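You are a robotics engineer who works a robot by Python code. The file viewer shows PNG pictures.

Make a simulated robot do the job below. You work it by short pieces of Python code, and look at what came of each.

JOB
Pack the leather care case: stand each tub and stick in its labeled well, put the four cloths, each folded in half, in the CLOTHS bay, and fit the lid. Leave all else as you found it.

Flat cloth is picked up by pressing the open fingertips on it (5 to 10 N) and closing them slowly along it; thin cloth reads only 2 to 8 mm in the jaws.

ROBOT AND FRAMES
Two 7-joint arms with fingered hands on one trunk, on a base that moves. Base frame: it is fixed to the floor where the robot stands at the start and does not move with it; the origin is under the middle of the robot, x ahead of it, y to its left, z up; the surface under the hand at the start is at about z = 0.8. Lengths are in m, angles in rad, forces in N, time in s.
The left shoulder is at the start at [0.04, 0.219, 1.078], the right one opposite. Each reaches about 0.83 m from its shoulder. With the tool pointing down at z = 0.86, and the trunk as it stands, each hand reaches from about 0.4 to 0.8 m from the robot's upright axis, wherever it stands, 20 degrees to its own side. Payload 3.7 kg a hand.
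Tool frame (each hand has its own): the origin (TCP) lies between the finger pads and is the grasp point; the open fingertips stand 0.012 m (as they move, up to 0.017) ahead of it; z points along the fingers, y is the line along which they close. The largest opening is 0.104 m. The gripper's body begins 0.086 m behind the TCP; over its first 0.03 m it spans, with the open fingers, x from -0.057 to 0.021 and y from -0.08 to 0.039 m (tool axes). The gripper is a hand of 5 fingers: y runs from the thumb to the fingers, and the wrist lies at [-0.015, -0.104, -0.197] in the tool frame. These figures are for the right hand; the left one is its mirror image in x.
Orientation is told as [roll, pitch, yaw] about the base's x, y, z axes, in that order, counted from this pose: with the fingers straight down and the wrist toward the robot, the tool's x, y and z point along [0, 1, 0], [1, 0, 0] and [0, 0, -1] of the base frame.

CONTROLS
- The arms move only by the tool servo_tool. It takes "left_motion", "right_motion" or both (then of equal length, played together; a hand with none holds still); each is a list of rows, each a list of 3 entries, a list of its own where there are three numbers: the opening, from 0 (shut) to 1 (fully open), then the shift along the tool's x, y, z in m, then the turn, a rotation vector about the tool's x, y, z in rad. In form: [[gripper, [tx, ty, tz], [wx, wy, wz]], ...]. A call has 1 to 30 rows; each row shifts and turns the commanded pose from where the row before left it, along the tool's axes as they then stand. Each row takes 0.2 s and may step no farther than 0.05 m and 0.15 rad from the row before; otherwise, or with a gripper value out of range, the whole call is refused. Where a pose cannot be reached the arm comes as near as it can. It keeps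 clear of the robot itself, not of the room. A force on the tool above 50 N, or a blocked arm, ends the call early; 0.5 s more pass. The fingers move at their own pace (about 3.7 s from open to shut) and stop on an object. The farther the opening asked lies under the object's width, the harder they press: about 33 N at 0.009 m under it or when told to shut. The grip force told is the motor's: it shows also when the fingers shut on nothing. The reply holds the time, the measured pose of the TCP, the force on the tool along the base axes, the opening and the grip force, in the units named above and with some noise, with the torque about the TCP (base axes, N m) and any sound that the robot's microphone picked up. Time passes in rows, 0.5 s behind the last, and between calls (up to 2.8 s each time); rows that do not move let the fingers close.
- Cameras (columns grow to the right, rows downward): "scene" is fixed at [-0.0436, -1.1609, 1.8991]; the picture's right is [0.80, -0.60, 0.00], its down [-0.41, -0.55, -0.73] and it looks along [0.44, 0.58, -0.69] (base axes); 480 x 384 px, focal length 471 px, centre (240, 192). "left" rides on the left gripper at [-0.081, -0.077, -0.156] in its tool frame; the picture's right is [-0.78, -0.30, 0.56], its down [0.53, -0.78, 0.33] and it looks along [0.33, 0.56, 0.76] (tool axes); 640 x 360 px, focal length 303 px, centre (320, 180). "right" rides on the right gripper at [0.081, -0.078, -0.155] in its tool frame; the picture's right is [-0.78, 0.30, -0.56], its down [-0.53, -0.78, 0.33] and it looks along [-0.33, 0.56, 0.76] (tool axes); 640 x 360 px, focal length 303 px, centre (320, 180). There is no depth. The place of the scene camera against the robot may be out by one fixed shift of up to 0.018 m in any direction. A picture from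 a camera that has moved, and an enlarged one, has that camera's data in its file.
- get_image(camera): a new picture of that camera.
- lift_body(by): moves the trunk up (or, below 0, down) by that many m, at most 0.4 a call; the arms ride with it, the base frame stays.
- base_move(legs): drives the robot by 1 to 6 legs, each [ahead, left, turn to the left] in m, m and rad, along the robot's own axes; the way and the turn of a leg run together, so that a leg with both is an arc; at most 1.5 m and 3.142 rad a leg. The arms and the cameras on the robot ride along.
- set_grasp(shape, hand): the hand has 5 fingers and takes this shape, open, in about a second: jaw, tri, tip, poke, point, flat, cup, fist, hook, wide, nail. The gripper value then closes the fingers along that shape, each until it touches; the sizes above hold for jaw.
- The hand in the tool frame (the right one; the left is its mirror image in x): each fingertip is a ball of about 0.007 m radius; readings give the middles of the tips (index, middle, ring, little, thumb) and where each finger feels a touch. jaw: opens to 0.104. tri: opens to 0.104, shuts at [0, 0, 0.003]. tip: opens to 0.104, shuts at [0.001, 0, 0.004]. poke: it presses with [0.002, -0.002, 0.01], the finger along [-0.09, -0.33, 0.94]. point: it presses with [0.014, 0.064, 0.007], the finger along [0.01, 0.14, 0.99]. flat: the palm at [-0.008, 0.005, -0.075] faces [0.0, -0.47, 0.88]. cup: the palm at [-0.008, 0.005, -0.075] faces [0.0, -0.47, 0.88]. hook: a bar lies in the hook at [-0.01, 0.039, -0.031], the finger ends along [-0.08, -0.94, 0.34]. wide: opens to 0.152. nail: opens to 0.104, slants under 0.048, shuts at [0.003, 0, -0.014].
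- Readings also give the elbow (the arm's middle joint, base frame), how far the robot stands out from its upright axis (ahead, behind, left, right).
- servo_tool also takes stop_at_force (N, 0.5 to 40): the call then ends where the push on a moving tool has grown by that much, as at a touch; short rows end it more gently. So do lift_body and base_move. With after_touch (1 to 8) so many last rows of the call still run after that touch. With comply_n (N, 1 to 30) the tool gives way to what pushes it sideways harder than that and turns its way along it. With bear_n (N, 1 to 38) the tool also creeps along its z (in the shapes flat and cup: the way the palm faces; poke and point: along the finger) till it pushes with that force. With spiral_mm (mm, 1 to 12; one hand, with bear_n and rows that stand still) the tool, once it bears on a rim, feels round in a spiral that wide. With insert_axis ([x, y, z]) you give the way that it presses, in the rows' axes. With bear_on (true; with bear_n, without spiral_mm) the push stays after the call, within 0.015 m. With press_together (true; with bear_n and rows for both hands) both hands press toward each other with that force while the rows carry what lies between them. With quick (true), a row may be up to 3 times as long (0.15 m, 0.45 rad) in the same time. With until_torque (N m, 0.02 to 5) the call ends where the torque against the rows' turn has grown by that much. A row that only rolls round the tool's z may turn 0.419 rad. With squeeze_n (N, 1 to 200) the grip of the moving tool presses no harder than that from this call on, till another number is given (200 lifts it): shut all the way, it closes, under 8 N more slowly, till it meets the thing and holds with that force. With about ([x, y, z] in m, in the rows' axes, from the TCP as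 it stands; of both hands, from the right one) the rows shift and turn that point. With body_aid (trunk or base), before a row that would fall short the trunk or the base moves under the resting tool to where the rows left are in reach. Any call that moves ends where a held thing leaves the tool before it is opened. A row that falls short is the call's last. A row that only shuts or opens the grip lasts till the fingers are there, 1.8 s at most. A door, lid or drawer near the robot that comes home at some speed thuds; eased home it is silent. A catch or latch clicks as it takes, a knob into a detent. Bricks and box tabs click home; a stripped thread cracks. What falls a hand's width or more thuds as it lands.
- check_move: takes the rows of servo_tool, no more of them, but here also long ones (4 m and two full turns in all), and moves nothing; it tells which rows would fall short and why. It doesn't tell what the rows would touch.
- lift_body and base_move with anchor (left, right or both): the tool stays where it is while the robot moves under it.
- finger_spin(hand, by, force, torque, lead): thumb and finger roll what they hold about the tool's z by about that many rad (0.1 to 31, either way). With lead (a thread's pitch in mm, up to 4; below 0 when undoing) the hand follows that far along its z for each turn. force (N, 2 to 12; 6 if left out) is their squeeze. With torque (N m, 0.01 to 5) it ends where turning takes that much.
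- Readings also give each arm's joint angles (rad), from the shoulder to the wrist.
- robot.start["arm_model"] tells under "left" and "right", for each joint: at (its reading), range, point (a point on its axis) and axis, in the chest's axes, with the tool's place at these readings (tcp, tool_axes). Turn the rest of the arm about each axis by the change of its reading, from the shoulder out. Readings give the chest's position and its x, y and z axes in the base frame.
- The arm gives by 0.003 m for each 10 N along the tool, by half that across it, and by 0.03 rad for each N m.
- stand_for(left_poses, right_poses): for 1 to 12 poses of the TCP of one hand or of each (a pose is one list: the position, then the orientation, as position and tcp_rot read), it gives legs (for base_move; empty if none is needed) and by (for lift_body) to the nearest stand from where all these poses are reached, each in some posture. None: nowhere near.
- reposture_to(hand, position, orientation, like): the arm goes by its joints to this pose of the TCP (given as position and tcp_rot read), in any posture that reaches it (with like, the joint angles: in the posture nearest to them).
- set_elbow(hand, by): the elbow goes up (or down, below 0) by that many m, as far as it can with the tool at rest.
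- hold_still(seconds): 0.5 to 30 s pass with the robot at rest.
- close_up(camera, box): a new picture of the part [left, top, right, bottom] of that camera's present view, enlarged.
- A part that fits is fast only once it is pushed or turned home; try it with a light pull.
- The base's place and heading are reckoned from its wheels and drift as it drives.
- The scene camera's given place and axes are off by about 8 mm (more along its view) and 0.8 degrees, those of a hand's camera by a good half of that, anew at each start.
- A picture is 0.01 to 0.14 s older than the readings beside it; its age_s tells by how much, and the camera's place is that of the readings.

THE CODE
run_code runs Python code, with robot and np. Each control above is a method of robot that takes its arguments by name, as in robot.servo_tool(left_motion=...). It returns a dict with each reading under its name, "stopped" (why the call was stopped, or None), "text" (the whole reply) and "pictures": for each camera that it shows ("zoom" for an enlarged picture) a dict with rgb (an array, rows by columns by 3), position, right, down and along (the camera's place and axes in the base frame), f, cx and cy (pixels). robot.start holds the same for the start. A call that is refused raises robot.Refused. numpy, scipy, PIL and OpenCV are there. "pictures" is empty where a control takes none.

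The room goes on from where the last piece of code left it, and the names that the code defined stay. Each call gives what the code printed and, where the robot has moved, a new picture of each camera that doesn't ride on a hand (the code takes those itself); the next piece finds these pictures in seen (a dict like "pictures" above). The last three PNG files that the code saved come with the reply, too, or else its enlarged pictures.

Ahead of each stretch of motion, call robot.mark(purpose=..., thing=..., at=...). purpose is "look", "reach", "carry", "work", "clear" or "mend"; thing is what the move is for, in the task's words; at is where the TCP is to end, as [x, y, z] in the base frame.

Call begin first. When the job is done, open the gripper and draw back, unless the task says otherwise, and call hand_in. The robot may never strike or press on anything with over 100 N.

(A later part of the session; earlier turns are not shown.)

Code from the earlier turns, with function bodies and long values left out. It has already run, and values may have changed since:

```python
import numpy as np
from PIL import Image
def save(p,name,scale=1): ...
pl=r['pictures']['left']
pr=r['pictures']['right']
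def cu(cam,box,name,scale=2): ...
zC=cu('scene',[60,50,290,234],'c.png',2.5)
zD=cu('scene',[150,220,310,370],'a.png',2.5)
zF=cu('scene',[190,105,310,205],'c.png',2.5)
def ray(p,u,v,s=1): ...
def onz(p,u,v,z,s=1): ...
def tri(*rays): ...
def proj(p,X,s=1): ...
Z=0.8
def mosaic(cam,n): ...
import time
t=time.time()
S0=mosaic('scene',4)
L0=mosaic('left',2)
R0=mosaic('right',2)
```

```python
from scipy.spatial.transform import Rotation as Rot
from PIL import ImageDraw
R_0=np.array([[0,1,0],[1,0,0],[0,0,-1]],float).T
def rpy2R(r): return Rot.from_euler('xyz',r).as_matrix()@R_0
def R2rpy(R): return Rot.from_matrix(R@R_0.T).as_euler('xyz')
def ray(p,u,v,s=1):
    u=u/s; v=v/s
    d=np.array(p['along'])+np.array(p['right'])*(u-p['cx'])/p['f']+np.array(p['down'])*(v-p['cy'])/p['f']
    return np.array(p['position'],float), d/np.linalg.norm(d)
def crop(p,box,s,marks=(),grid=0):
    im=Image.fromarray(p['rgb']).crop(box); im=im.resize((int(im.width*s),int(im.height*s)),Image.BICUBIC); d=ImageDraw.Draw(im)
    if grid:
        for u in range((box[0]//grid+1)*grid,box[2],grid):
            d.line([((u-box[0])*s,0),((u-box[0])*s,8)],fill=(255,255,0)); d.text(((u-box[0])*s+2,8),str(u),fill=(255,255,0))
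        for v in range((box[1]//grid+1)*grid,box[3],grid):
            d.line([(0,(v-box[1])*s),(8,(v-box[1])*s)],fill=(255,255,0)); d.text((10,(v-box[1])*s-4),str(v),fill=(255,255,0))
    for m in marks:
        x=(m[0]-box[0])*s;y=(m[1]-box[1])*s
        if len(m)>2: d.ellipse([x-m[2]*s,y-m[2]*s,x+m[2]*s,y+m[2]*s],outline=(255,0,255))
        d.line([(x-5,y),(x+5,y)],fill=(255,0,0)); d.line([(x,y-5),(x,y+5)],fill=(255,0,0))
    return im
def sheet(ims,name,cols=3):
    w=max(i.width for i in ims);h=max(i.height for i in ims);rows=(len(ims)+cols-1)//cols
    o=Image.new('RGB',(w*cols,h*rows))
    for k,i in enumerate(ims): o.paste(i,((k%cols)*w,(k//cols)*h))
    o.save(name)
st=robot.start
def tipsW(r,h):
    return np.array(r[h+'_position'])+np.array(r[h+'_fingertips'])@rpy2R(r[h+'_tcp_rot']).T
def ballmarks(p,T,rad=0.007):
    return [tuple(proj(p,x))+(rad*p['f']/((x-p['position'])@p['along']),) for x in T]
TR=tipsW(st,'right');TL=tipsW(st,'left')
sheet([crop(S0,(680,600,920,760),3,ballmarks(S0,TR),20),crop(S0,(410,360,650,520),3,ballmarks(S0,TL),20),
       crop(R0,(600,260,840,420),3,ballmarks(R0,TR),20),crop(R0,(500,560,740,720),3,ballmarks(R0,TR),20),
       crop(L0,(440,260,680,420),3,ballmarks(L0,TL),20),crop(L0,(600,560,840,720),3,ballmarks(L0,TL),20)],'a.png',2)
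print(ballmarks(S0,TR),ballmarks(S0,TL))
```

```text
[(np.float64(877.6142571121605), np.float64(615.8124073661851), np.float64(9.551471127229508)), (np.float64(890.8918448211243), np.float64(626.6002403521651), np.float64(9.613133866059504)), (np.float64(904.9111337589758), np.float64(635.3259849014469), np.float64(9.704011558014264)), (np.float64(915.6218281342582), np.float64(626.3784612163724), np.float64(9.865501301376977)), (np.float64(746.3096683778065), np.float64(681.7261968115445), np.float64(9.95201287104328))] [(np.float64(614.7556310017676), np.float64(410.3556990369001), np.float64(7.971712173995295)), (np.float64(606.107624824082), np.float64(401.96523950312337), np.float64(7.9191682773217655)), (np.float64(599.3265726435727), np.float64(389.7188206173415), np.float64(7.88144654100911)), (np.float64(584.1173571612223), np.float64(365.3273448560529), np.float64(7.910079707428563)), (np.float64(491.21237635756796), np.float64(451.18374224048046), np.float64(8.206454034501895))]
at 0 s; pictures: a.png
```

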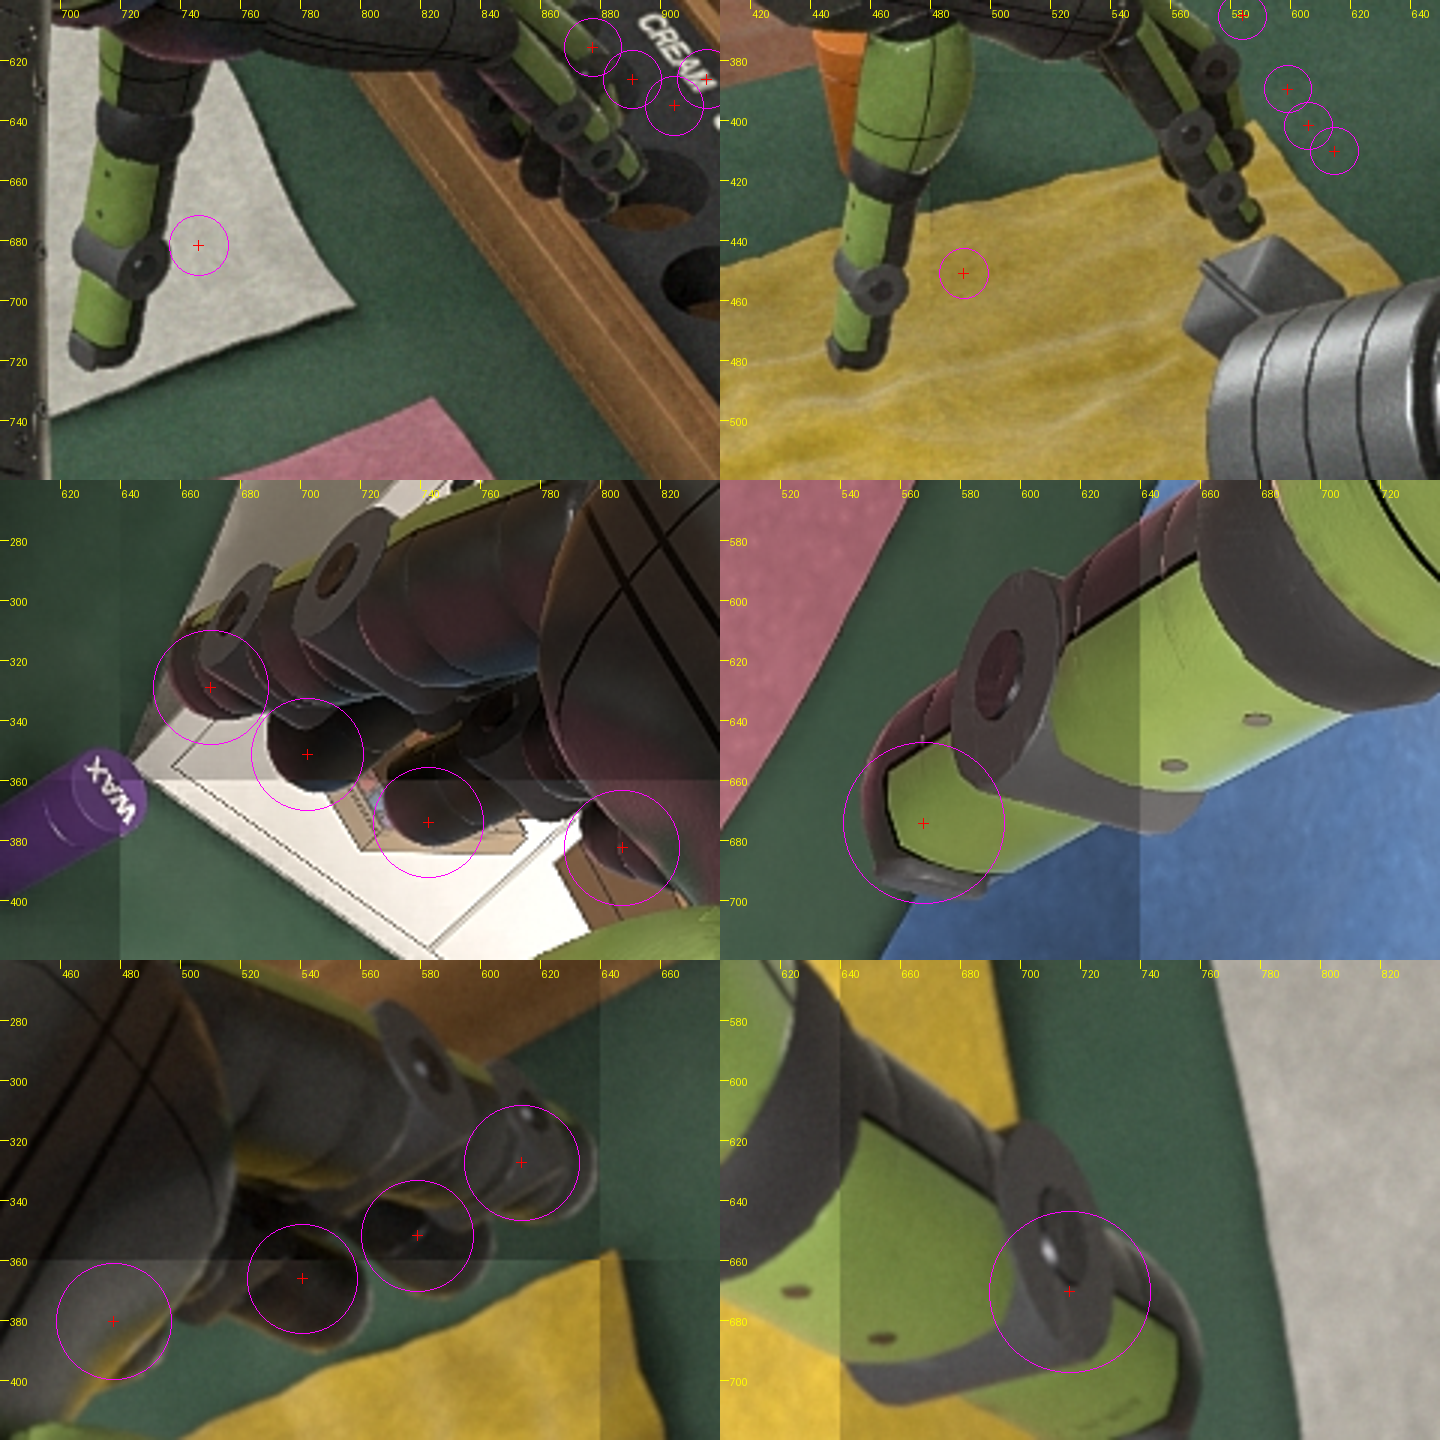

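```python
from scipy.optimize import least_squares
def camR(p): 
    M=np.array([p['right'],p['down'],p['along']],float).T
    u,s,vt=np.linalg.svd(M); return u@vt
def corr(p,c,off=np.zeros(3)):
    R=camR(p); q=dict(p); q['position']=np.array(p['position'])+R@c[:3]+off
    R2=R@Rot.from_rotvec(c[3:6]).as_matrix(); q['right'],q['down'],q['along']=R2.T; return q
pts={'pinkFL':dict(S=(825,733),R=(317,252),L=(1227,86)),'pinkFR':dict(S=(957,918),R=(602,486)),'whFR':dict(S=(798,702),R=(248,202),L=(1126,138)),
'blueFL':dict(S=(1000,965),R=(661,527)),'caseNRb':dict(S=(938,812),R=(513,346)),'cardTL':dict(S=(1237,523),R=(936,44)),'cardTR':dict(S=(1691,839),R=(1232,385)),
'cardBL':dict(S=(1069,848),R=(644,355)),'wax':dict(S=(1004,808),R=(636,363)),'knob':dict(S=(854,374),L=(514,122)),'lidNRt':dict(S=(798,514),L=(731,148)),'lidFLt':dict(S=(906,296),L=(414,131)),
'tabFL':dict(S=(955,255),L=(376,158))}
ims=[]
for n,o in pts.items():
    for k,p in (('S',S0),('R',R0),('L',L0)):
        if k in o:
            u,v=o[k]; im=crop(p,(u-15,v-15,u+15,v+15),7,[(u,v)]); ImageDraw.Draw(im).text((2,2),n+k,fill=(255,255,0)); ims.append(im)
sheet(ims,'a.png',7)
```

```text
at 0 s; pictures: a.png
```

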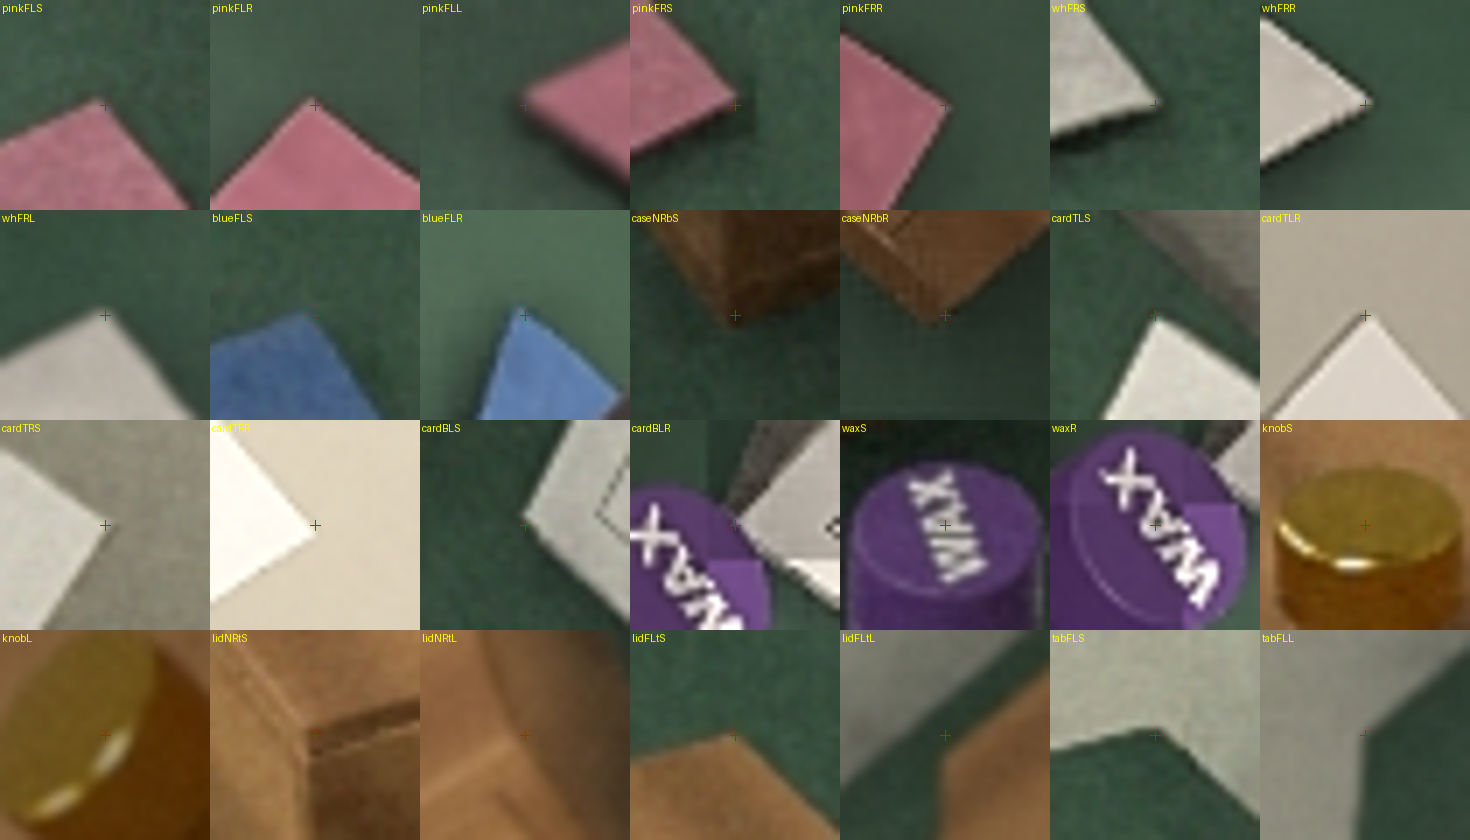

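```python
pts={'pinkFL':dict(S=(824.4,731.8),R=(316.4,250.8),L=(1226.5,84.6)),'pinkFR':dict(S=(957.5,917),R=(602.5,486.3)),'whFR':dict(S=(799,701.8),R=(249.2,201.4),L=(1126,137)),
'blueFL':dict(S=(998.5,964.4),R=(660.3,525.6)),'caseNRb':dict(S=(937,813.5),R=(511.5,347.5)),'cardTL':dict(S=(1237.3,523),R=(936.3,43.3)),'cardTR':dict(S=(1692,839),R=(1232,386)),
'cardBL':dict(S=(1068.8,846.6),R=(644.3,354.8)),'wax':dict(S=(1004.2,808.4),R=(636.5,363.6)),'knob':dict(S=(854.6,372.6),L=(510.5,121)),'lidNRt':dict(S=(797.6,513.3),L=(730,148)),'lidFLt':dict(S=(906,295.4),L=(414,134)),
'tabFL':dict(S=(955,253.8),L=(376,158))}
onplane={'pinkFL':0.002,'pinkFR':0.002,'whFR':0.002,'blueFL':0.002,'caseNRb':0,'tabFL':0,'cardBL':0.002}
P={'S':S0,'R':R0,'L':L0}
names=list(pts)
X0=np.array([tri(*[ray(P[k],*pts[n][k]) for k in pts[n]])[0] for n in names])
def chestW(r,x): return np.array(r['chest position'])+np.array(r['chest axes']).T@np.array(x)
am=st['arm_model']
axobs=[('right',3,(578,985)),('right',5,(686,499)),('left',5,(333,309))]
def unpack(x): return x[0:6],x[6:12],x[12:18],x[18:21],x[21:24],x[24],x[25:].reshape(-1,3)
def res(x):
    cs,cr,cl,oR,oL,zt,X=unpack(x)
    Q={'S':corr(S0,cs),'R':corr(R0,cr,oR),'L':corr(L0,cl,oL)}
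    r=[cs[:3]/0.012,cs[3:]/0.011,cr[:3]/0.003,cr[3:]/0.006,cl[:3]/0.003,cl[3:]/0.006,oR/0.002,oL/0.002,[(zt-0.8)/0.01]]
    for i,n in enumerate(names):
        for k in pts[n]: r.append((proj(Q[k],X[i])-pts[n][k])/1.0)
        if n in onplane: r.append([(X[i][2]-zt-onplane[n])/0.001])
    r.append((proj(Q['S'],TR[4]+oR)-(714,713.5))/2); r.append((proj(Q['S'],TL[4]+oL)-(455,475))/2); r.append((proj(Q['S'],TL[0]+oL)-(582,432))/2)
    r.append((proj(Q['S'],TR[2]+oR)-(873,664.5))/2); r.append((proj(Q['S'],TR[1]+oR)-(860,657))/2)
    for k,T,o,obs in (('R',TR,oR,{0:(674,323),1:(706,346),2:(745,364),4:(574,673)}),('L',TL,oL,{0:(620,329),1:(586,354),2:(544,371),4:(733,694)})):
        for j,uv in obs.items(): r.append((proj(Q[k],T[j]+o)-uv)/4)
    for h,j,uv in axobs:
        a=chestW(st,am[h]['point'][j]); d=np.array(st['chest axes']).T@np.array(am[h]['axis'][j]); o,dd=ray(Q['S'],*uv)
        n=np.cross(d,dd); r.append([(a-o)@n/np.linalg.norm(n)/0.004])
    return np.concatenate([np.ravel(a) for a in r])
x0=np.r_[np.zeros(24),0.8,X0.ravel()]
sol=least_squares(res,x0,loss='soft_l1',f_scale=2); cs,cr,cl,oR,oL,zt,X=unpack(sol.x)
print(cs,cr,cl,oR,oL,zt,sep='\n'); print(np.round(res(sol.x),1))
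for n,x in zip(names,X): print(n,x)
C=np.linalg.inv(sol.jac.T@sol.jac); print(np.sqrt(np.diag(C))[:28])
```

```text
[ 0.0085 -0.0126  0.0102  0.0055  0.0098  0.0048]
[-0.0009  0.0009  0.0008 -0.0051 -0.0017  0.0048]
[-0.0033 -0.0013  0.0064  0.0027  0.0008 -0.0071]
[-0.0009 -0.0007 -0.0013]
[0.0001 0.0008 0.0016]
0.8023734457855871
[ 0.7 -1.1  0.9  0.5  0.9  0.4 -0.3  0.3  0.3 -0.9 -0.3  0.8 -1.1 -0.4  2.1  0.5  0.1 -1.2 -0.4 -0.3 -0.6  0.   0.4  0.8  0.2 -0.3  0.3 -0.5 -0.1 -0.1 -0.7
 -0.6  0.2  0.2 -0.3 -0.   0.4 -0.2  0.2  0.5  0.1 -0.2  0.4  0.6  0.3 -0.6 -0.1  0.5 -0.3 -0.3 -0.3  0.3  0.1 -0.4 -0.   0.5  0.1 -0.4  0.  -0.1 -0.1  0.1
  0.3  0.1 -0.4  0.1  0.4 -0.1  0.1  0.1 -0.1 -0.   0.6 -0.5 -0.2  0.2 -0.4  0.2  0.2 -0.  -0.1  0.1  0.  -0.1 -0.3  0.3 -0.  -0.  -0.4 -0.3  0.9 -0.4 -0.
  0.2  0.2  0.3 -0.4 -0.4 -0.1  0.1  0.  -0.   0.4  1.1 -0.1 -1.   0.5  0.7 -0.   0.6  0.5  0.  -0.7 -0.6  0.3 -0.6 -0.3]
pinkFL [ 0.6266 -0.1161  0.8037]
pinkFR [ 0.5858 -0.3601  0.8047]
whFR [ 0.6308 -0.0709  0.805 ]
blueFL [ 0.5818 -0.4171  0.8041]
caseNRb [ 0.6448 -0.2547  0.802 ]
cardTL [ 0.8553 -0.356   1.0627]
cardTR [ 0.8488 -0.7739  1.0619]
cardBL [ 0.7053 -0.3538  0.8048]
wax [ 0.6567 -0.3281  0.8571]
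knob [0.9066 0.2285 0.8924]
lidNRt [0.7458 0.0954 0.865 ]
lidFLt [1.0679 0.3604 0.8676]
tabFL [1.2438 0.5013 0.8023]
[0.0061 0.0045 0.0073 0.0031 0.004  0.0037 0.0011 0.0013 0.0014 0.0046 0.0042 0.0038 0.0009 0.0012 0.0018 0.0042 0.0035 0.0041 0.0017 0.0017 0.0017 0.0016
 0.0018 0.0018 0.0024 0.0021 0.0019 0.0024]
at 0 s; pictures: none, as the robot has not moved
```

```python
CAL={'scene':cs.copy(),'right':cr.copy(),'left':cl.copy()}
S=corr(S0,cs);Rr=corr(R0,cr,oR);Ll=corr(L0,cl,oL); ZT=0.802
for n,u,v in [('yel NL',357,462),('yel NR',429,591),('yel FL',589,401),('wh NL',446,617),('wh NR',522,785),('pink NL',547,822),('blue NL',687,1072),('blue NR',812,1353),('blue FR',1157,1217),('tab NL',298,418),('tab FR',1833,1062),('tab N',845,1530),('tab N2',618,1072),('cardBR',1453,1197),('cardback',1632,1066)]:
    print(n,onz(S,u,v,ZT+0.002))
print('wh FL',onz(Ll,712,323,ZT+.002),'yel FR',onz(Ll,645,357,ZT+.002))
def zoom6(box):
    return robot.close_up(camera='scene',box=box)['pictures']['zoom']
sheet([crop(S,(690,270,790,370),5,grid=10),crop(S,(1015,325,1115,425),5,grid=10),crop(S,(410,345,510,445),5,grid=10),
crop(S,(815,1310,935,1430),4.1,grid=10),crop(S,(650,970,750,1070),5,grid=10),crop(S,(955,785,1055,885),5,grid=10)],'a.png')
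crop(S,(780,470,1200,830),3.5,grid=20).save('b.png')
R4=corr(mosaic('right',4),cr,oR)
crop(R4,(200,0,1400,720),1.5,grid=50).save('c.png')
```

```text
yel NL [0.4808 0.5191 0.804 ]
yel NR [0.4429 0.2755 0.804 ]
yel FL [0.7285 0.4766 0.804 ]
wh NL [0.4379 0.2297 0.804 ]
wh NR [ 0.3861 -0.0166  0.804 ]
pink NL [ 0.3814 -0.0689  0.804 ]
blue NL [ 0.3373 -0.3604  0.804 ]
blue NR [ 0.2826 -0.6015  0.804 ]
blue FR [ 0.526  -0.6602  0.804 ]
tab NL [0.4663 0.6344 0.804 ]
tab FR [ 1.0078 -0.8627  0.804 ]
tab N [ 0.2327 -0.7093  0.804 ]
tab N2 [ 0.2975 -0.3299  0.804 ]
cardBR [ 0.6981 -0.7719  0.804 ]
cardback [ 0.8878 -0.7754  0.804 ]
wh FL [0.6829 0.1727 0.804 ] yel FR [0.6917 0.2301 0.804 ]
at 0 s; pictures: a.png, b.png, c.png
```

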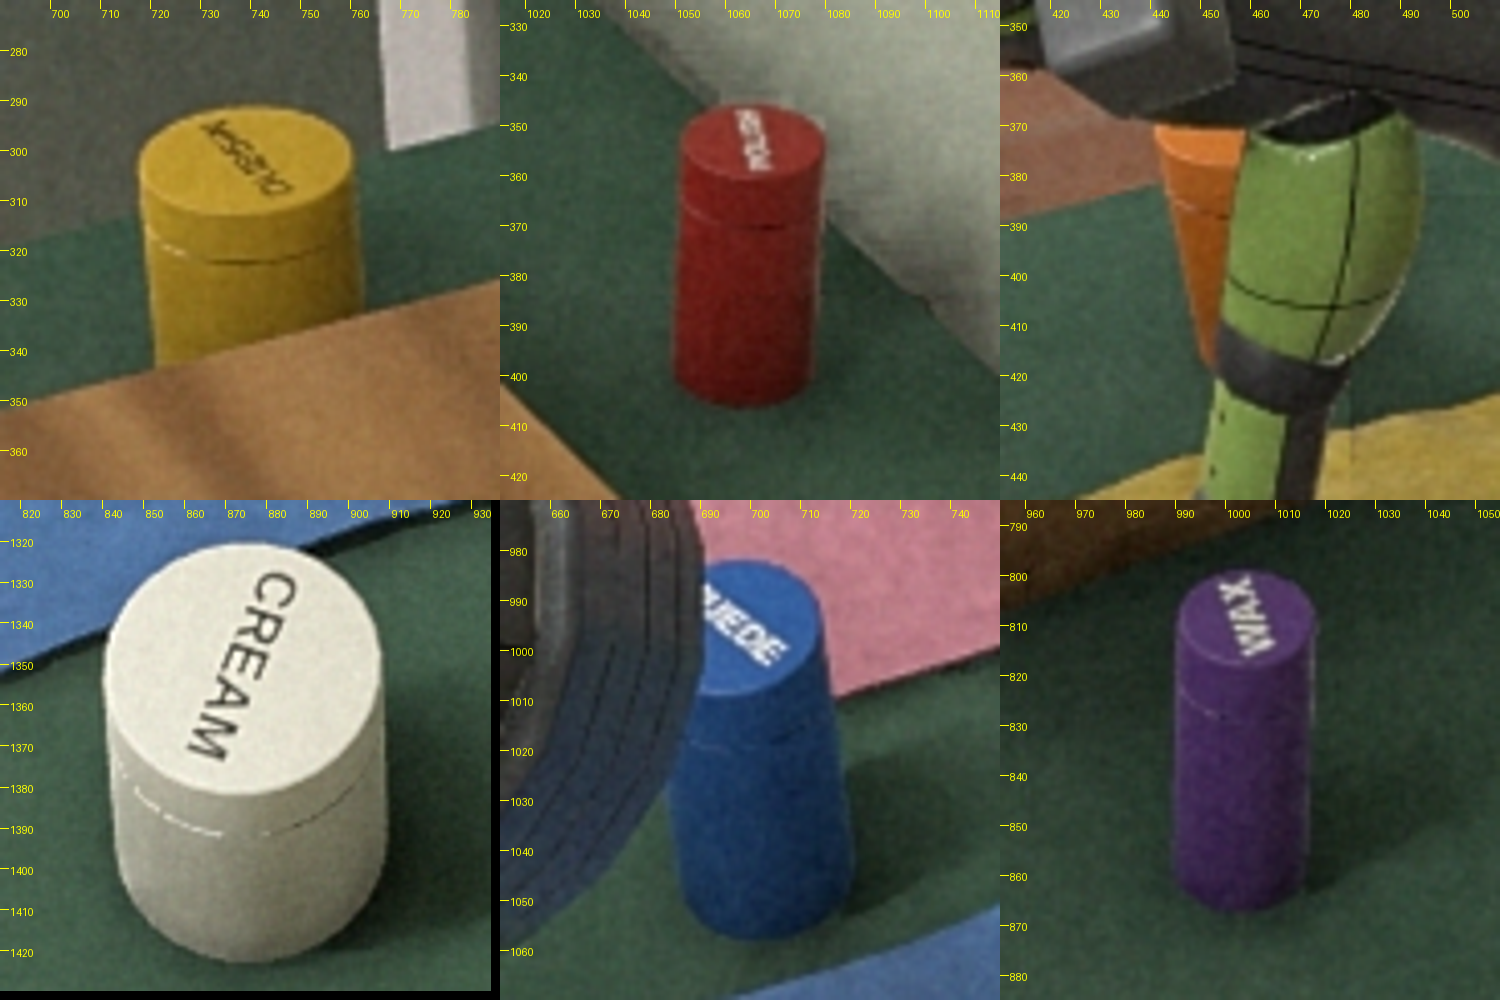

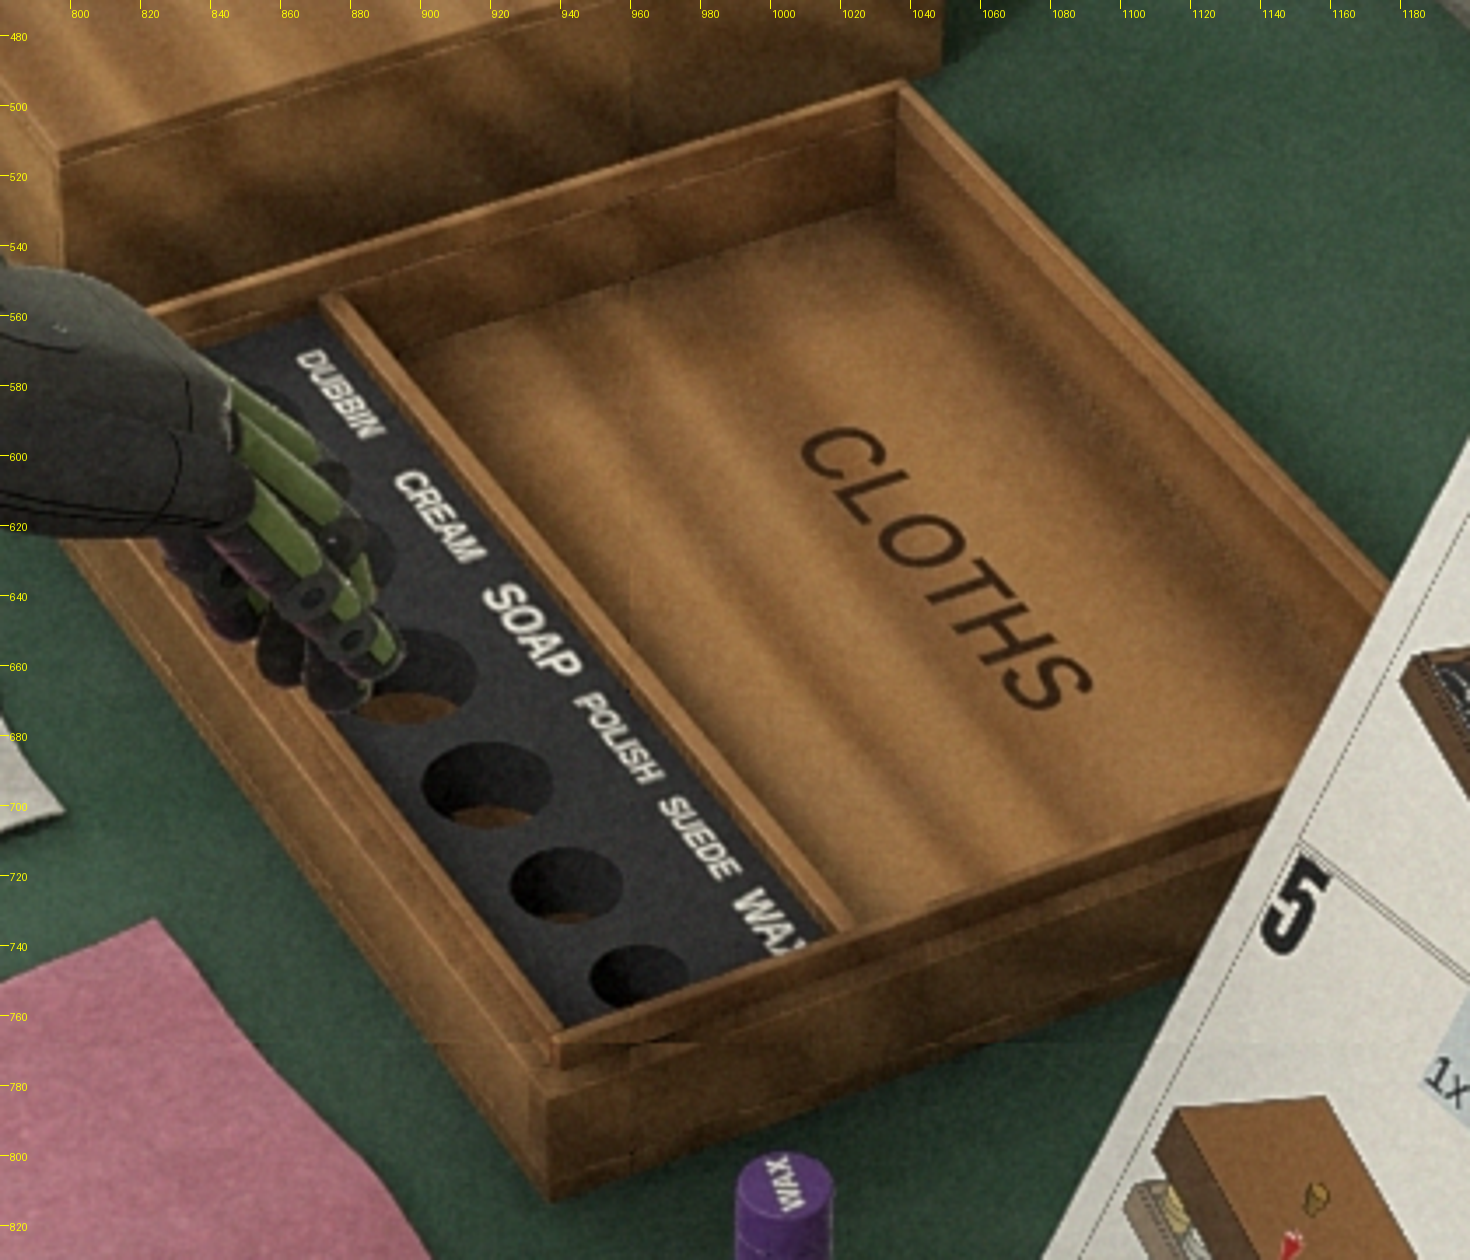

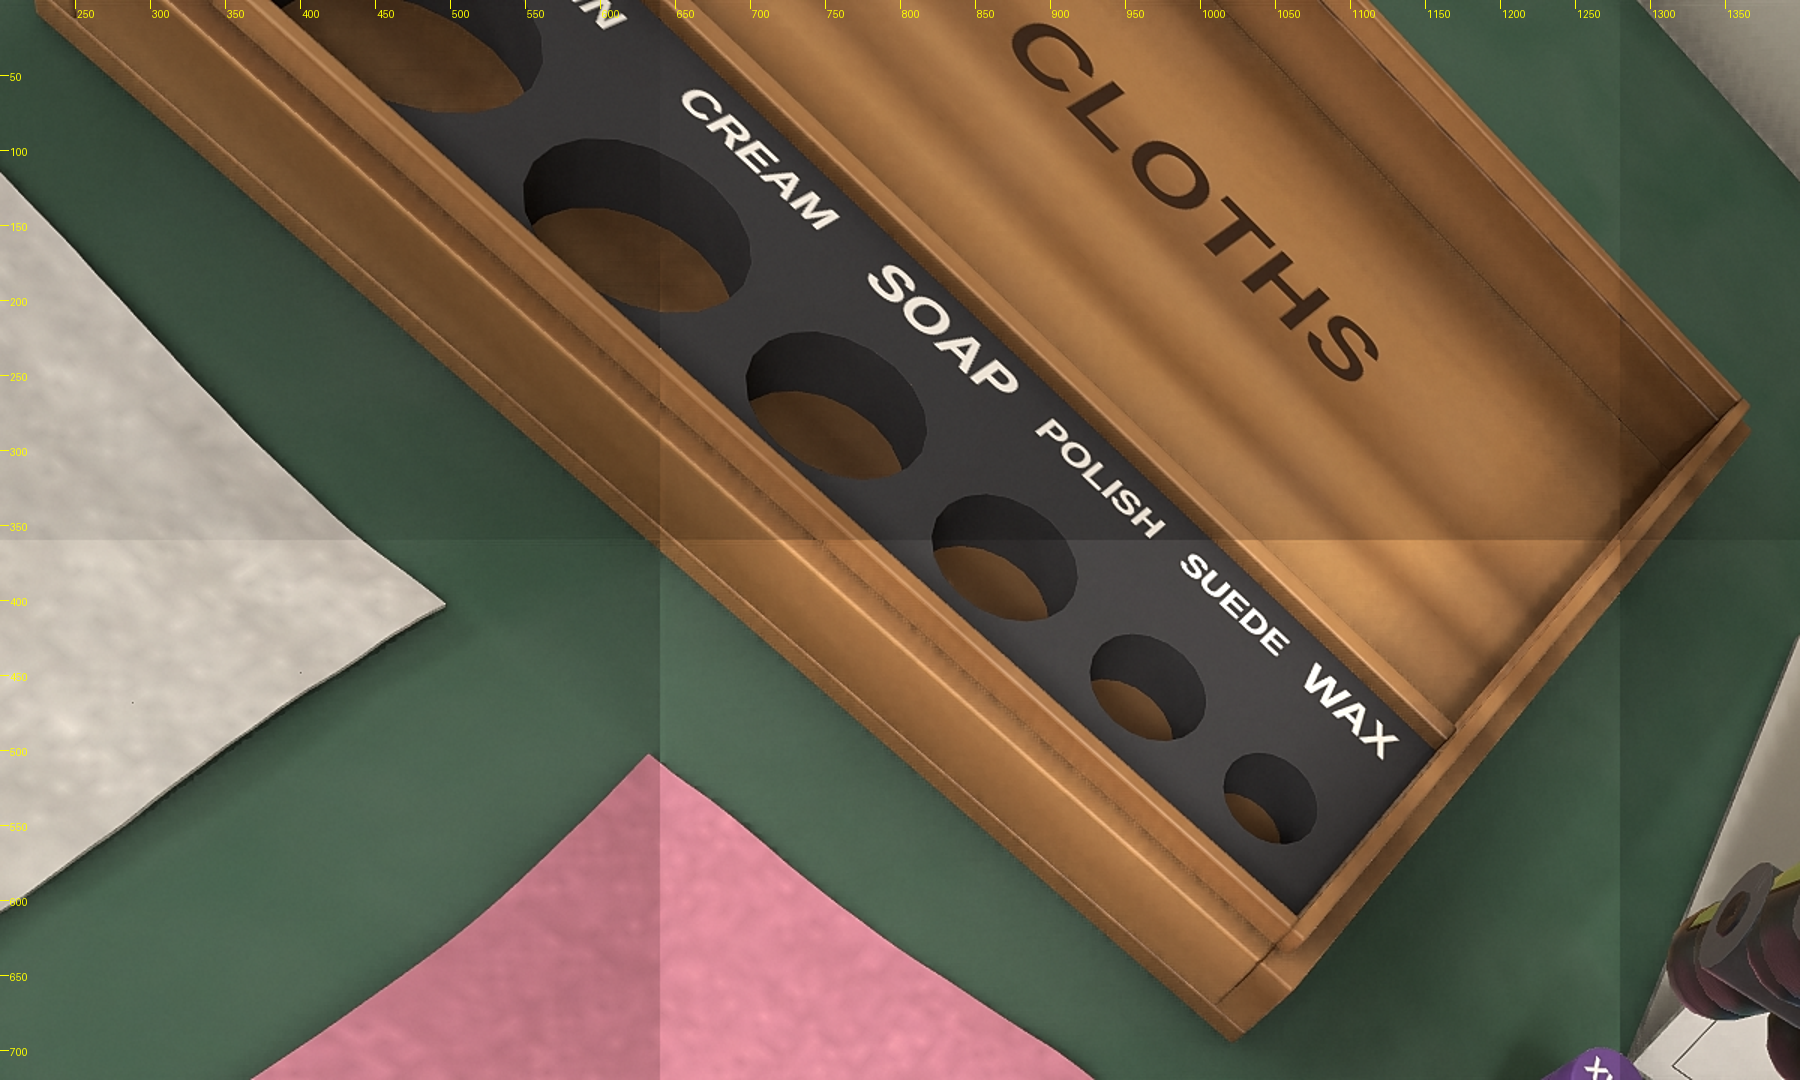

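```python
def circ(c,r,n=72):
    a=np.linspace(0,2*np.pi,n,endpoint=False); return np.array(c)+np.c_[r*np.cos(a),r*np.sin(a),0*a]
def projN(p,X):
    d=np.atleast_2d(X)-np.array(p['position']); z=d@np.array(p['along'])
    return np.c_[p['cx']+p['f']*(d@np.array(p['right']))/z,p['cy']+p['f']*(d@np.array(p['down']))/z]
def bbox(p,c,r):
    q=projN(p,circ(c,r,180)); return np.array([q[:,0].min(),q[:,0].max(),q[:,1].min(),q[:,1].max()])
def fitcirc(obs,x0,z=None):
    def f(x):
        c=[x[0],x[1],x[2] if z is None else z]
        r=np.concatenate([(bbox(p,c,x[3])-np.array(b,float))/p['f']*1000 for p,b in obs]); return np.nan_to_num(r)
    s=least_squares(f,x0); x=s.x.copy()
    if z is not None: x[2]=z
    return x,np.round(s.fun,2)
r4=lambda l,r,t,b:[l/1.5+200,r/1.5+200,t/1.5,b/1.5]
s4=lambda l,r,t,b:[l/3.5+780,r/3.5+780,t/3.5+470,b/3.5+470]
nan=np.nan
WO={'polish':[(R4,r4(932,1077,494,621)),(S,s4(421,553,741,828))],'suede':[(R4,r4(1090,1206,633,741)),(S,s4(510,624,846,924))],'wax':[(R4,r4(1223,1317,752,844)),(S,s4(589,689,944,nan))],
'soap':[(R4,r4(746,927,331,479)),(S,s4(nan,477,629,726))],'cream':[(R4,r4(524,752,138,312)),(Ll,[938,1023,12,78])],'dubbin':[(R4,r4(nan,543,nan,113)),(Ll,[840,923,68,nan])]}
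for n,o in WO.items(): print(n,*fitcirc(o,[0.7,-0.1,0.83,0.015]))
def fitcyl(p,top,bot,x0,h=None):
    def f(x):
        hh=x[2] if h is None else h
        r=np.r_[bbox(p,[x[0],x[1],ZT+hh],x[3])-top,bbox(p,[x[0],x[1],ZT],x[3])-bot]; return np.nan_to_num(r)
    s=least_squares(f,x0); return s.x,np.round(s.fun,1)
print('cream',fitcyl(S,[840.4,908.4,1320.2,1382],[nan,909.5,nan,1422.9],[.3,-.65,.05,.02]))
print('suede',fitcyl(S,[nan,714.6,982,1009],[686,721,nan,1058.2],[.3,-.35,.05,.02]))
print('wax',fitcyl(S,[990.2,1018.2,799,818],[989.4,nan,nan,867.6],[.65,-.35,.05,.02]))
print('polish',fitcyl(S,[1051,1080.2,345.6,361],[1049.6,1078,nan,406.6],[1.1,.15,.05,.02]))
for h in (0.05,0.055): 
    print('dubbin',h,fitcyl(S,[717.8,760.8,291,313],[nan]*4,[.9,.5,.05,.02],h))
    print('soap',h,fitcyl(S,[441,nan,nan,378.2],[449.5,nan,nan,nan],[.6,.55,.05,.017],h))
print('case NR lip top',tri(ray(R4,1289/1.5+200,946/1.5),ray(S,553/3.5+780,1037/3.5+470)))
print('case NR shoulder',tri(ray(R4,1262/1.5+200,1000/1.5),ray(S,546/3.5+780,1100/3.5+470)))
print('divider R top',tri(ray(R4,1447/1.5+200,728/1.5),ray(S,845/3.5+780,925/3.5+470)))
```

```text
polish [ 0.7048 -0.1502  0.8298  0.0165] [-0.1   0.12  0.15 -0.16 -0.12  0.07  0.02  0.04]
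suede [ 0.6979 -0.192   0.8296  0.0142] [-0.13  0.16  0.18 -0.21 -0.22  0.11  0.12  0.01]
wax [ 0.6915 -0.2292  0.8295  0.0122] [-0.1   0.11  0.14 -0.14 -0.1   0.09  0.    0.  ]
soap [ 0.7129 -0.1035  0.8297  0.0191] [-0.02 -0.01  0.06  0.    0.    0.16 -0.13 -0.14]
cream [ 0.7217 -0.0517  0.8299  0.0221] [-0.31  0.06  0.01  0.41 -0.74  0.43  1.   -1.35]
dubbin [0.7319 0.0065 0.8298 0.025 ] [ 0.    0.39  0.   -0.56 -0.02  0.43  0.53  0.  ]
cream (array([ 0.3002, -0.6477,  0.0501,  0.0208]), array([-0. , -0. ,  0. , -0. ,  0. ,  0.1,  0. , -0. ]))
suede (array([ 0.3611, -0.3446,  0.0558,  0.0128]), array([ 0. , -0.1, -0.2,  0.2,  0.2, -0. ,  0. , -0. ]))
wax (array([ 0.6562, -0.3288,  0.0561,  0.011 ]), array([ 0.2, -0.1, -0.2,  0.2, -0. ,  0. ,  0. , -0. ]))
polish (array([1.1398, 0.1726, 0.0559, 0.0155]), array([ 0.2,  0.1,  0.1, -0.1, -0.3, -0.1,  0. , -0. ]))
dubbin 0.05 (array([0.9286, 0.4832, 0.05  , 0.0239]), array([-0.1,  0.1,  0.2, -0.2,  0. ,  0. ,  0. ,  0. ]))
soap 0.05 (array([0.6871, 0.5597, 0.05  , 0.0736]), array([ 0.,  0.,  0.,  0., -0.,  0.,  0.,  0.]))
dubbin 0.055 (array([0.9241, 0.4754, 0.1139, 0.0237]), array([-0.1,  0.1,  0.2, -0.2,  0. ,  0. ,  0. ,  0. ]))
soap 0.055 (array([1.1373, 0.6582, 0.05  , 0.433 ]), array([ 0.,  0.,  0.,  0., -0.,  0.,  0.,  0.]))
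case NR lip top (array([ 0.6505, -0.2475,  0.8451]), [0.0016911222278169302, 0.0016911222278170733])
case NR shoulder (array([ 0.6451, -0.2508,  0.8296]), [0.0024723885160500485, 0.00247238851604981])
divider R top (array([ 0.7322, -0.2565,  0.843 ]), [0.000772294498860515, 0.0007722944988607416])
at 0 s; pictures: none, as the robot has not moved
```

```python
TH=np.radians(-9.8); U=np.array([np.cos(TH),np.sin(TH),0]); V=np.array([-np.sin(TH),np.cos(TH),0]); EZ=np.array([0,0,1.])
def W(u,v,z=0): return U*u+V*v+EZ*z
def T(x): x=np.array(x,float); return np.array([x@U,x@V,x[2]])
def ony(p,u,v,y):
    o,d=ray(p,u,v); return o+d*(y-o[1])/d[1]
for y in (-0.06,-0.1,-0.14): print(y,'waist disc',ony(S,70,1000,y),'edge',ony(S,150,1000,y),'bottom',ony(S,50,1062,y))
for z in (0.15,0.2,0.25,0.3): print('base front',z,onz(S,500,1250,z),onz(S,400,1160,z),onz(S,500,1400,z))
crop(S,(0,400,560,1536),1.2,grid=50).save('a.png')
for n,x in dict(tabNL=(0.4663,0.6344,0),tabN=(0.2327,-0.7093,0),tabN2=(0.2975,-0.3299,0),tabFR=(1.0078,-0.8627,0),tabFL=(1.2438,0.5013,0),polish=(1.1398,0.1726,0),dubbin=(0.9286,0.4832,0),cream=(0.3002,-0.6477,0),suede=(0.3611,-0.3446,0),wax=(0.6562,-0.3288,0),knob=(0.9066,0.2285,0.8924),wd=(0.7319,0.0065,0),ww=(0.6915,-0.2292,0),lip=(0.6505,-0.2475,0),cardTL=(0.8553,-0.356,1.0627),cardBL=(0.7053,-0.3538,0.8),cardBR=(0.6981,-0.7719,0.8)).items(): print(n,T(x))
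print('lip FL',T(onz(S,902/3.5+780,79/3.5+470,0.845)),'lip FR',T(onz(R4,1748/1.5+200,404/1.5,0.845)),'lip NR',T(onz(R4,1291/1.5+200,950/1.5,0.845)),'lip NL',T(onz(Ll,836,152,0.845)))
print('div R',T(onz(R4,1456/1.5+200,726/1.5,0.843)),T(onz(R4,1445/1.5+200,737/1.5,0.843)))
print('soap',fitcyl(S,[441,nan,nan,378.2],[nan]*4,[.6,.55,.05,.0178],0.05), T(onz(S,457.5,369.5,0.852)),onz(S,457.5,369.5,0.852))
r=robot.stand_for(left_poses=[[1.14,0.1726,0.855,0,0,-0.17]]); print(r)
```

```text
-0.06 waist disc [ 0.0036 -0.06    0.8424] edge [ 0.0522 -0.06    0.8071] bottom [-0.0265 -0.06    0.7937]
-0.1 waist disc [ 0.0025 -0.1     0.8811] edge [ 0.0493 -0.1     0.8472] bottom [-0.0265 -0.1     0.8342]
-0.14 waist disc [ 0.0014 -0.14    0.9199] edge [ 0.0464 -0.14    0.8872] bottom [-0.0266 -0.14    0.8748]
base front 0.15 [0.2712 0.03   0.15  ] [0.237  0.2013 0.15  ] [ 0.1903 -0.1255  0.15  ]
base front 0.2 [ 0.2627 -0.0038  0.2   ] [0.2295 0.1627 0.2   ] [ 0.1841 -0.1548  0.2   ]
base front 0.25 [ 0.2542 -0.0375  0.25  ] [0.2219 0.124  0.25  ] [ 0.1779 -0.1842  0.25  ]
base front 0.3 [ 0.2457 -0.0713  0.3   ] [0.2144 0.0853 0.3   ] [ 0.1716 -0.2135  0.3   ]
tabNL [0.3515 0.7045 0.    ]
tabN [ 0.35   -0.6593  0.    ]
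tabN2 [ 0.3493 -0.2744  0.    ]
tabFR [ 1.1399 -0.6786  0.    ]
tabFL [1.1403 0.7057 0.    ]
polish [1.0938 0.3641 0.    ]
dubbin [0.8328 0.6342 0.    ]
cream [ 0.4061 -0.5872  0.    ]
suede [ 0.4145 -0.2781  0.    ]
wax [ 0.7026 -0.2123  0.    ]
knob [0.8545 0.3795 0.8924]
wd [0.7201 0.131  0.    ]
ww [ 0.7204 -0.1082  0.    ]
lip [ 0.6831 -0.1332  0.    ]
cardTL [ 0.9034 -0.2052  1.0627]
cardBL [ 0.7552 -0.2286  0.8   ]
cardBR [ 0.8193 -0.6418  0.8   ]
lip FL [0.9503 0.1703 0.845 ] lip FR [ 0.9501 -0.1331  0.845 ] lip NR [ 0.6807 -0.1343  0.845 ] lip NL [0.6889 0.1657 0.845 ]
div R [ 0.7668 -0.1297  0.843 ] [ 0.7615 -0.1294  0.843 ]
soap (array([ 0.6289,  0.546 ,  0.05  , -0.0274]), array([0., 0., 0., 0., 0., 0., 0., 0.])) [0.5144 0.64   0.852 ] [0.6159 0.5431 0.852 ]
{'stopped': None, 'text': 'legs: [[0.375, 0.0, 0.0], [0.0, 0.0, -0.524]]\nby: 0.1', 'legs': [[0.375, 0.0, 0.0], [0.0, 0.0, -0.524]], 'by': 0.1, 'pictures': {}}
at 0 s; pictures: scene, a.png
```

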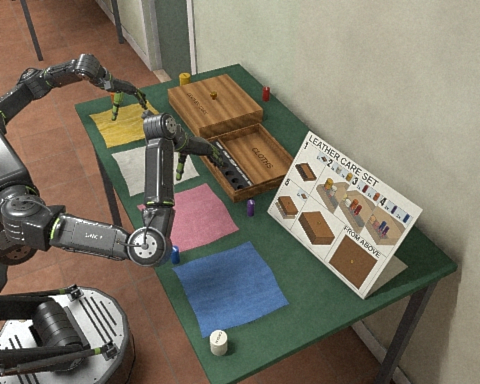

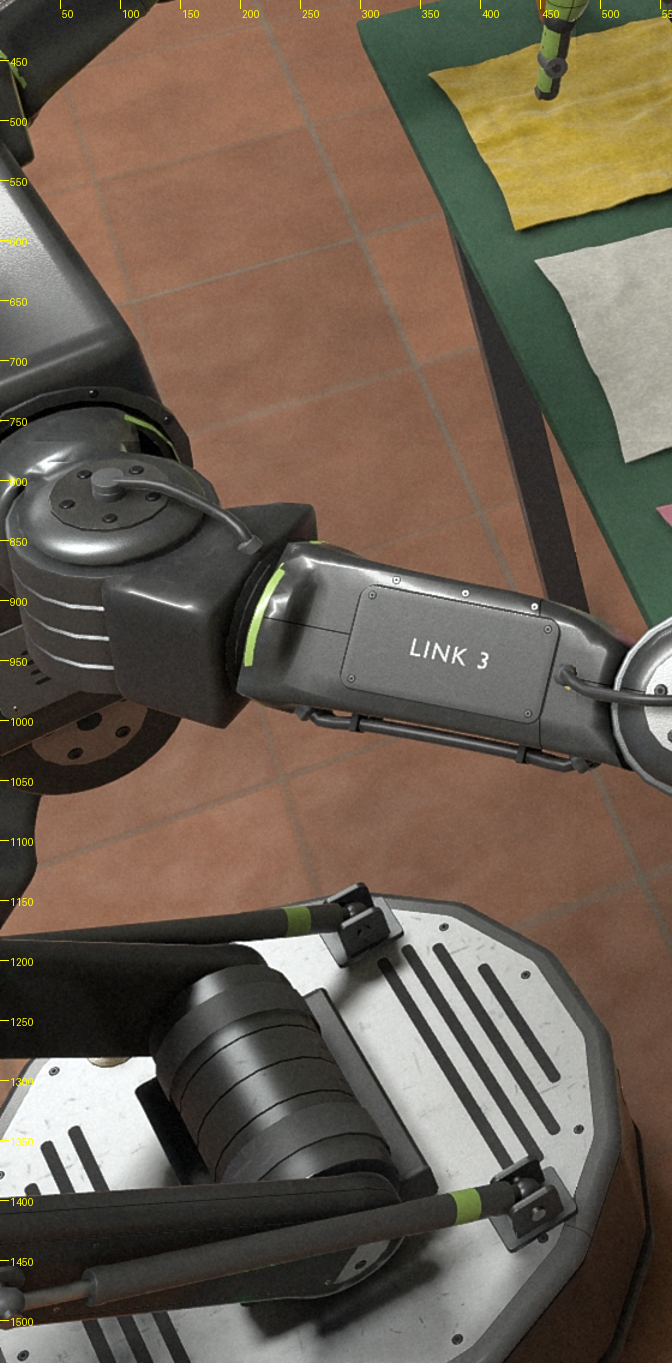

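```python
from scipy.spatial.transform import Slerp, RotationSpline
from scipy.interpolate import CubicSpline, PchipInterpolator
last=dict(robot.start)
def cur(h): return np.array(last[h+'_position'],float), rpy2R(last[h+'_tcp_rot'])
def Rt(yaw=0,pitch=0,roll=0):
    # yaw in the table frame (deg); pitch>0: fingers point forward (about tool x); roll about tool y (deg)
    return Rot.from_euler('z',TH+np.radians(yaw)).as_matrix()@R_0@Rot.from_euler('x',-np.radians(pitch)).as_matrix()@Rot.from_euler('y',np.radians(roll)).as_matrix()
print(Rt(9.8,20,0)[:,2],Rt(9.8,0,20)[:,2])
def rowsof(p0,R0,poses,g):
    rows=[]
    for i,(p,R) in enumerate(poses):
        gi=g[i] if hasattr(g,'__len__') else g
        rows.append([float(gi),(R0.T@(p-p0)).tolist(),Rot.from_matrix(R0.T@R).as_rotvec().tolist()]); p0,R0=p,R
    return rows
def tostand(p,R,stand):
    # express a target as if the robot stood at stand=(u,v,heading in table frame deg, lift)
    u,v,hd,lift=stand; Rs=Rot.from_euler('z',TH+np.radians(hd)).as_matrix(); b=last['robot x, y, heading']; Rb=Rot.from_euler('z',b[2]).as_matrix()
    return Rb@Rs.T@(p-W(u,v,lift))+np.array([b[0],b[1],0]), Rb@Rs.T@R
def chk(h,poses,stand=None):
    if stand is not None: poses=[tostand(p,R,stand) for p,R in poses]
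    r=robot.check_move(**{h+'_motion':rowsof(*cur(h),poses,0.6)}); return r
r=chk('left',[(W(1.094,0.364,0.95),Rt(0,15)),(W(1.094,0.364,0.85),Rt(0,15))],(0.2,0.25,-40,0)); print(r)
r=chk('left',[(W(0.833,0.634,0.95),Rt(0,0)),(W(0.833,0.634,0.85),Rt(0,0))],(0.2,0.25,-40,0)); print(r)
```

```text
[ 0.342   0.     -0.9397] [ 0.      0.342  -0.9397]
{'stopped': None, 'text': 'every row is in reach\nleft fingertips at the last pose, as now bent (base frame): [[0.657, 0.691, 0.862], [0.647, 0.705, 0.862], [0.636, 0.718, 0.866], [0.62, 0.724, 0.883], [0.566, 0.623, 0.833]]', 'every row is in reach': '', 'left fingertips at the last pose, as now bent (base frame)': [[0.657, 0.691, 0.862], [0.647, 0.705, 0.862], [0.636, 0.718, 0.866], [0.62, 0.724, 0.883], [0.566, 0.623, 0.833]], 'pictures': {}}
{'stopped': None, 'text': 'every row is in reach\nleft fingertips at the last pose, as now bent (base frame): [[0.284, 0.731, 0.847], [0.274, 0.744, 0.846], [0.264, 0.758, 0.85], [0.252, 0.768, 0.869], [0.191, 0.66, 0.848]]', 'every row is in reach': '', 'left fingertips at the last pose, as now bent (base frame)': [[0.284, 0.731, 0.847], [0.274, 0.744, 0.846], [0.264, 0.758, 0.85], [0.252, 0.768, 0.869], [0.191, 0.66, 0.848]], 'pictures': {}}
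at 0 s; pictures: scene
```

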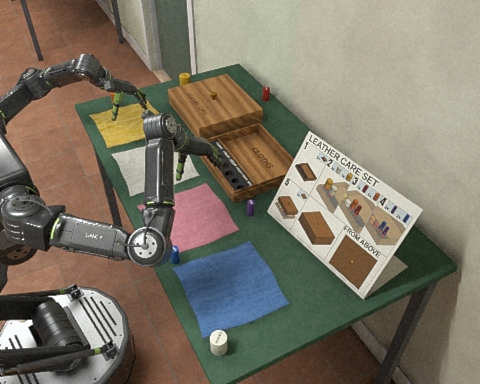

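```python
def short(r):
    t=r['text']; return 'ok' if t.startswith('every row') else t.split('fingertips')[0][:260].replace('\n',' | ')
def ud(u,v,R,z=0.85,up=0.95): return [(W(u,v,up),R),(W(u,v,z),R)]
for stand in [(0.2,0.25,-35,0),(0.2,0.25,-35,0.06),(0.2,0.25,-25,0.0),(0.21,0.22,-40,0.05)]:
    print('==',stand)
    for n,h,ps in [('dubbin','left',ud(.833,.634,Rt(0))),('soap','left',ud(.514,.64,Rt(0))),('polish15','left',ud(1.094,.364,Rt(-5,15),up=0.95)),('polish10','left',ud(1.094,.364,Rt(-5,10),up=0.95)),
        ('wD','left',ud(.72,.131,Rt(-10))),('wS','left',ud(.72,.02,Rt(-10))),('wP','left',ud(.72,-.027,Rt(-10,15))),('wC','right',ud(.72,.072,Rt(0))),('wSu','right',ud(.72,-.07,Rt(0))),('wW','right',ud(.72,-.108,Rt(0))),
        ('suede','right',ud(.4145,-.278,Rt(-30))),('wax','right',ud(.703,-.212,Rt(-20)))]:
        print(n,short(chk(h,ps,stand)))
print(short(chk('right',ud(.406,-.587,Rt(-30)))))
```

```text
== (0.2, 0.25, -35, 0)
dubbin ok
soap left hand would fall short: row 1, 2 (row 1: joint 4 at its end (1 is at the shoulder); short by 0.379 m and 0.401 rad; another posture of the arm reaches the last pose; with body_aid the robot looks for a place from which the rows are in reach) | left 
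polish15 ok
polish10 ok
wD ok
wS ok
wP ok
wC ok
wSu ok
wW ok
suede ok
wax ok
== (0.2, 0.25, -35, 0.06)
dubbin ok
soap left hand would fall short: row 1, 2 (row 1: joint 4 at its end (1 is at the shoulder); short by 0.397 m and 0.419 rad; another posture of the arm reaches the last pose; with body_aid the robot looks for a place from which the rows are in reach) | left 
polish15 ok
polish10 ok
wD ok
wS ok
wP ok
wC ok
wSu ok
wW ok
suede ok
wax ok
== (0.2, 0.25, -25, 0.0)
dubbin ok
soap left hand would fall short: row 1, 2 (row 1: joint 4 at its end (1 is at the shoulder); short by 0.283 m and 0.244 rad; another posture of the arm reaches the last pose; with body_aid the robot looks for a place from which the rows are in reach) | left 
polish15 left hand would fall short: row 1, 2 (row 1: the arm is stretched; short by 0.005 m and 0.0 rad; no clear posture reaches the last pose from here; it does with the base 0.1 m ahead and 0.0 to the left; with body_aid the robot looks for a place from which the r
polish10 left hand would fall short: row 1, 2 (row 1: the arm is stretched; short by 0.026 m and 0.017 rad; no clear posture reaches the last pose from here; it does with the base 0.1 m ahead and 0.0 to the left; with body_aid the robot looks for a place from which the
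wD ok
wS ok
wP ok
wC ok
wSu ok
wW ok
suede ok
wax ok
== (0.21, 0.22, -40, 0.05)
dubbin ok
soap left hand would fall short: row 1, 2 (row 1: joint 4 at its end (1 is at the shoulder); short by 0.47 m and 0.506 rad; another posture of the arm reaches the last pose; with body_aid the robot looks for a place from which the rows are in reach) | left 
polish15 ok
polish10 ok
wD ok
wS ok
wP ok
wC right hand would fall short: row 1, 2 (row 1: the arm would meet the other arm; short by 0.011 m and 0.017 rad; the last pose is in reach with the trunk moved by 0.05 m; with body_aid the robot looks for a place from which the rows are in reach) | right 
wSu ok
wW ok
suede ok
wax ok
ok
at 0 s; pictures: scene
```

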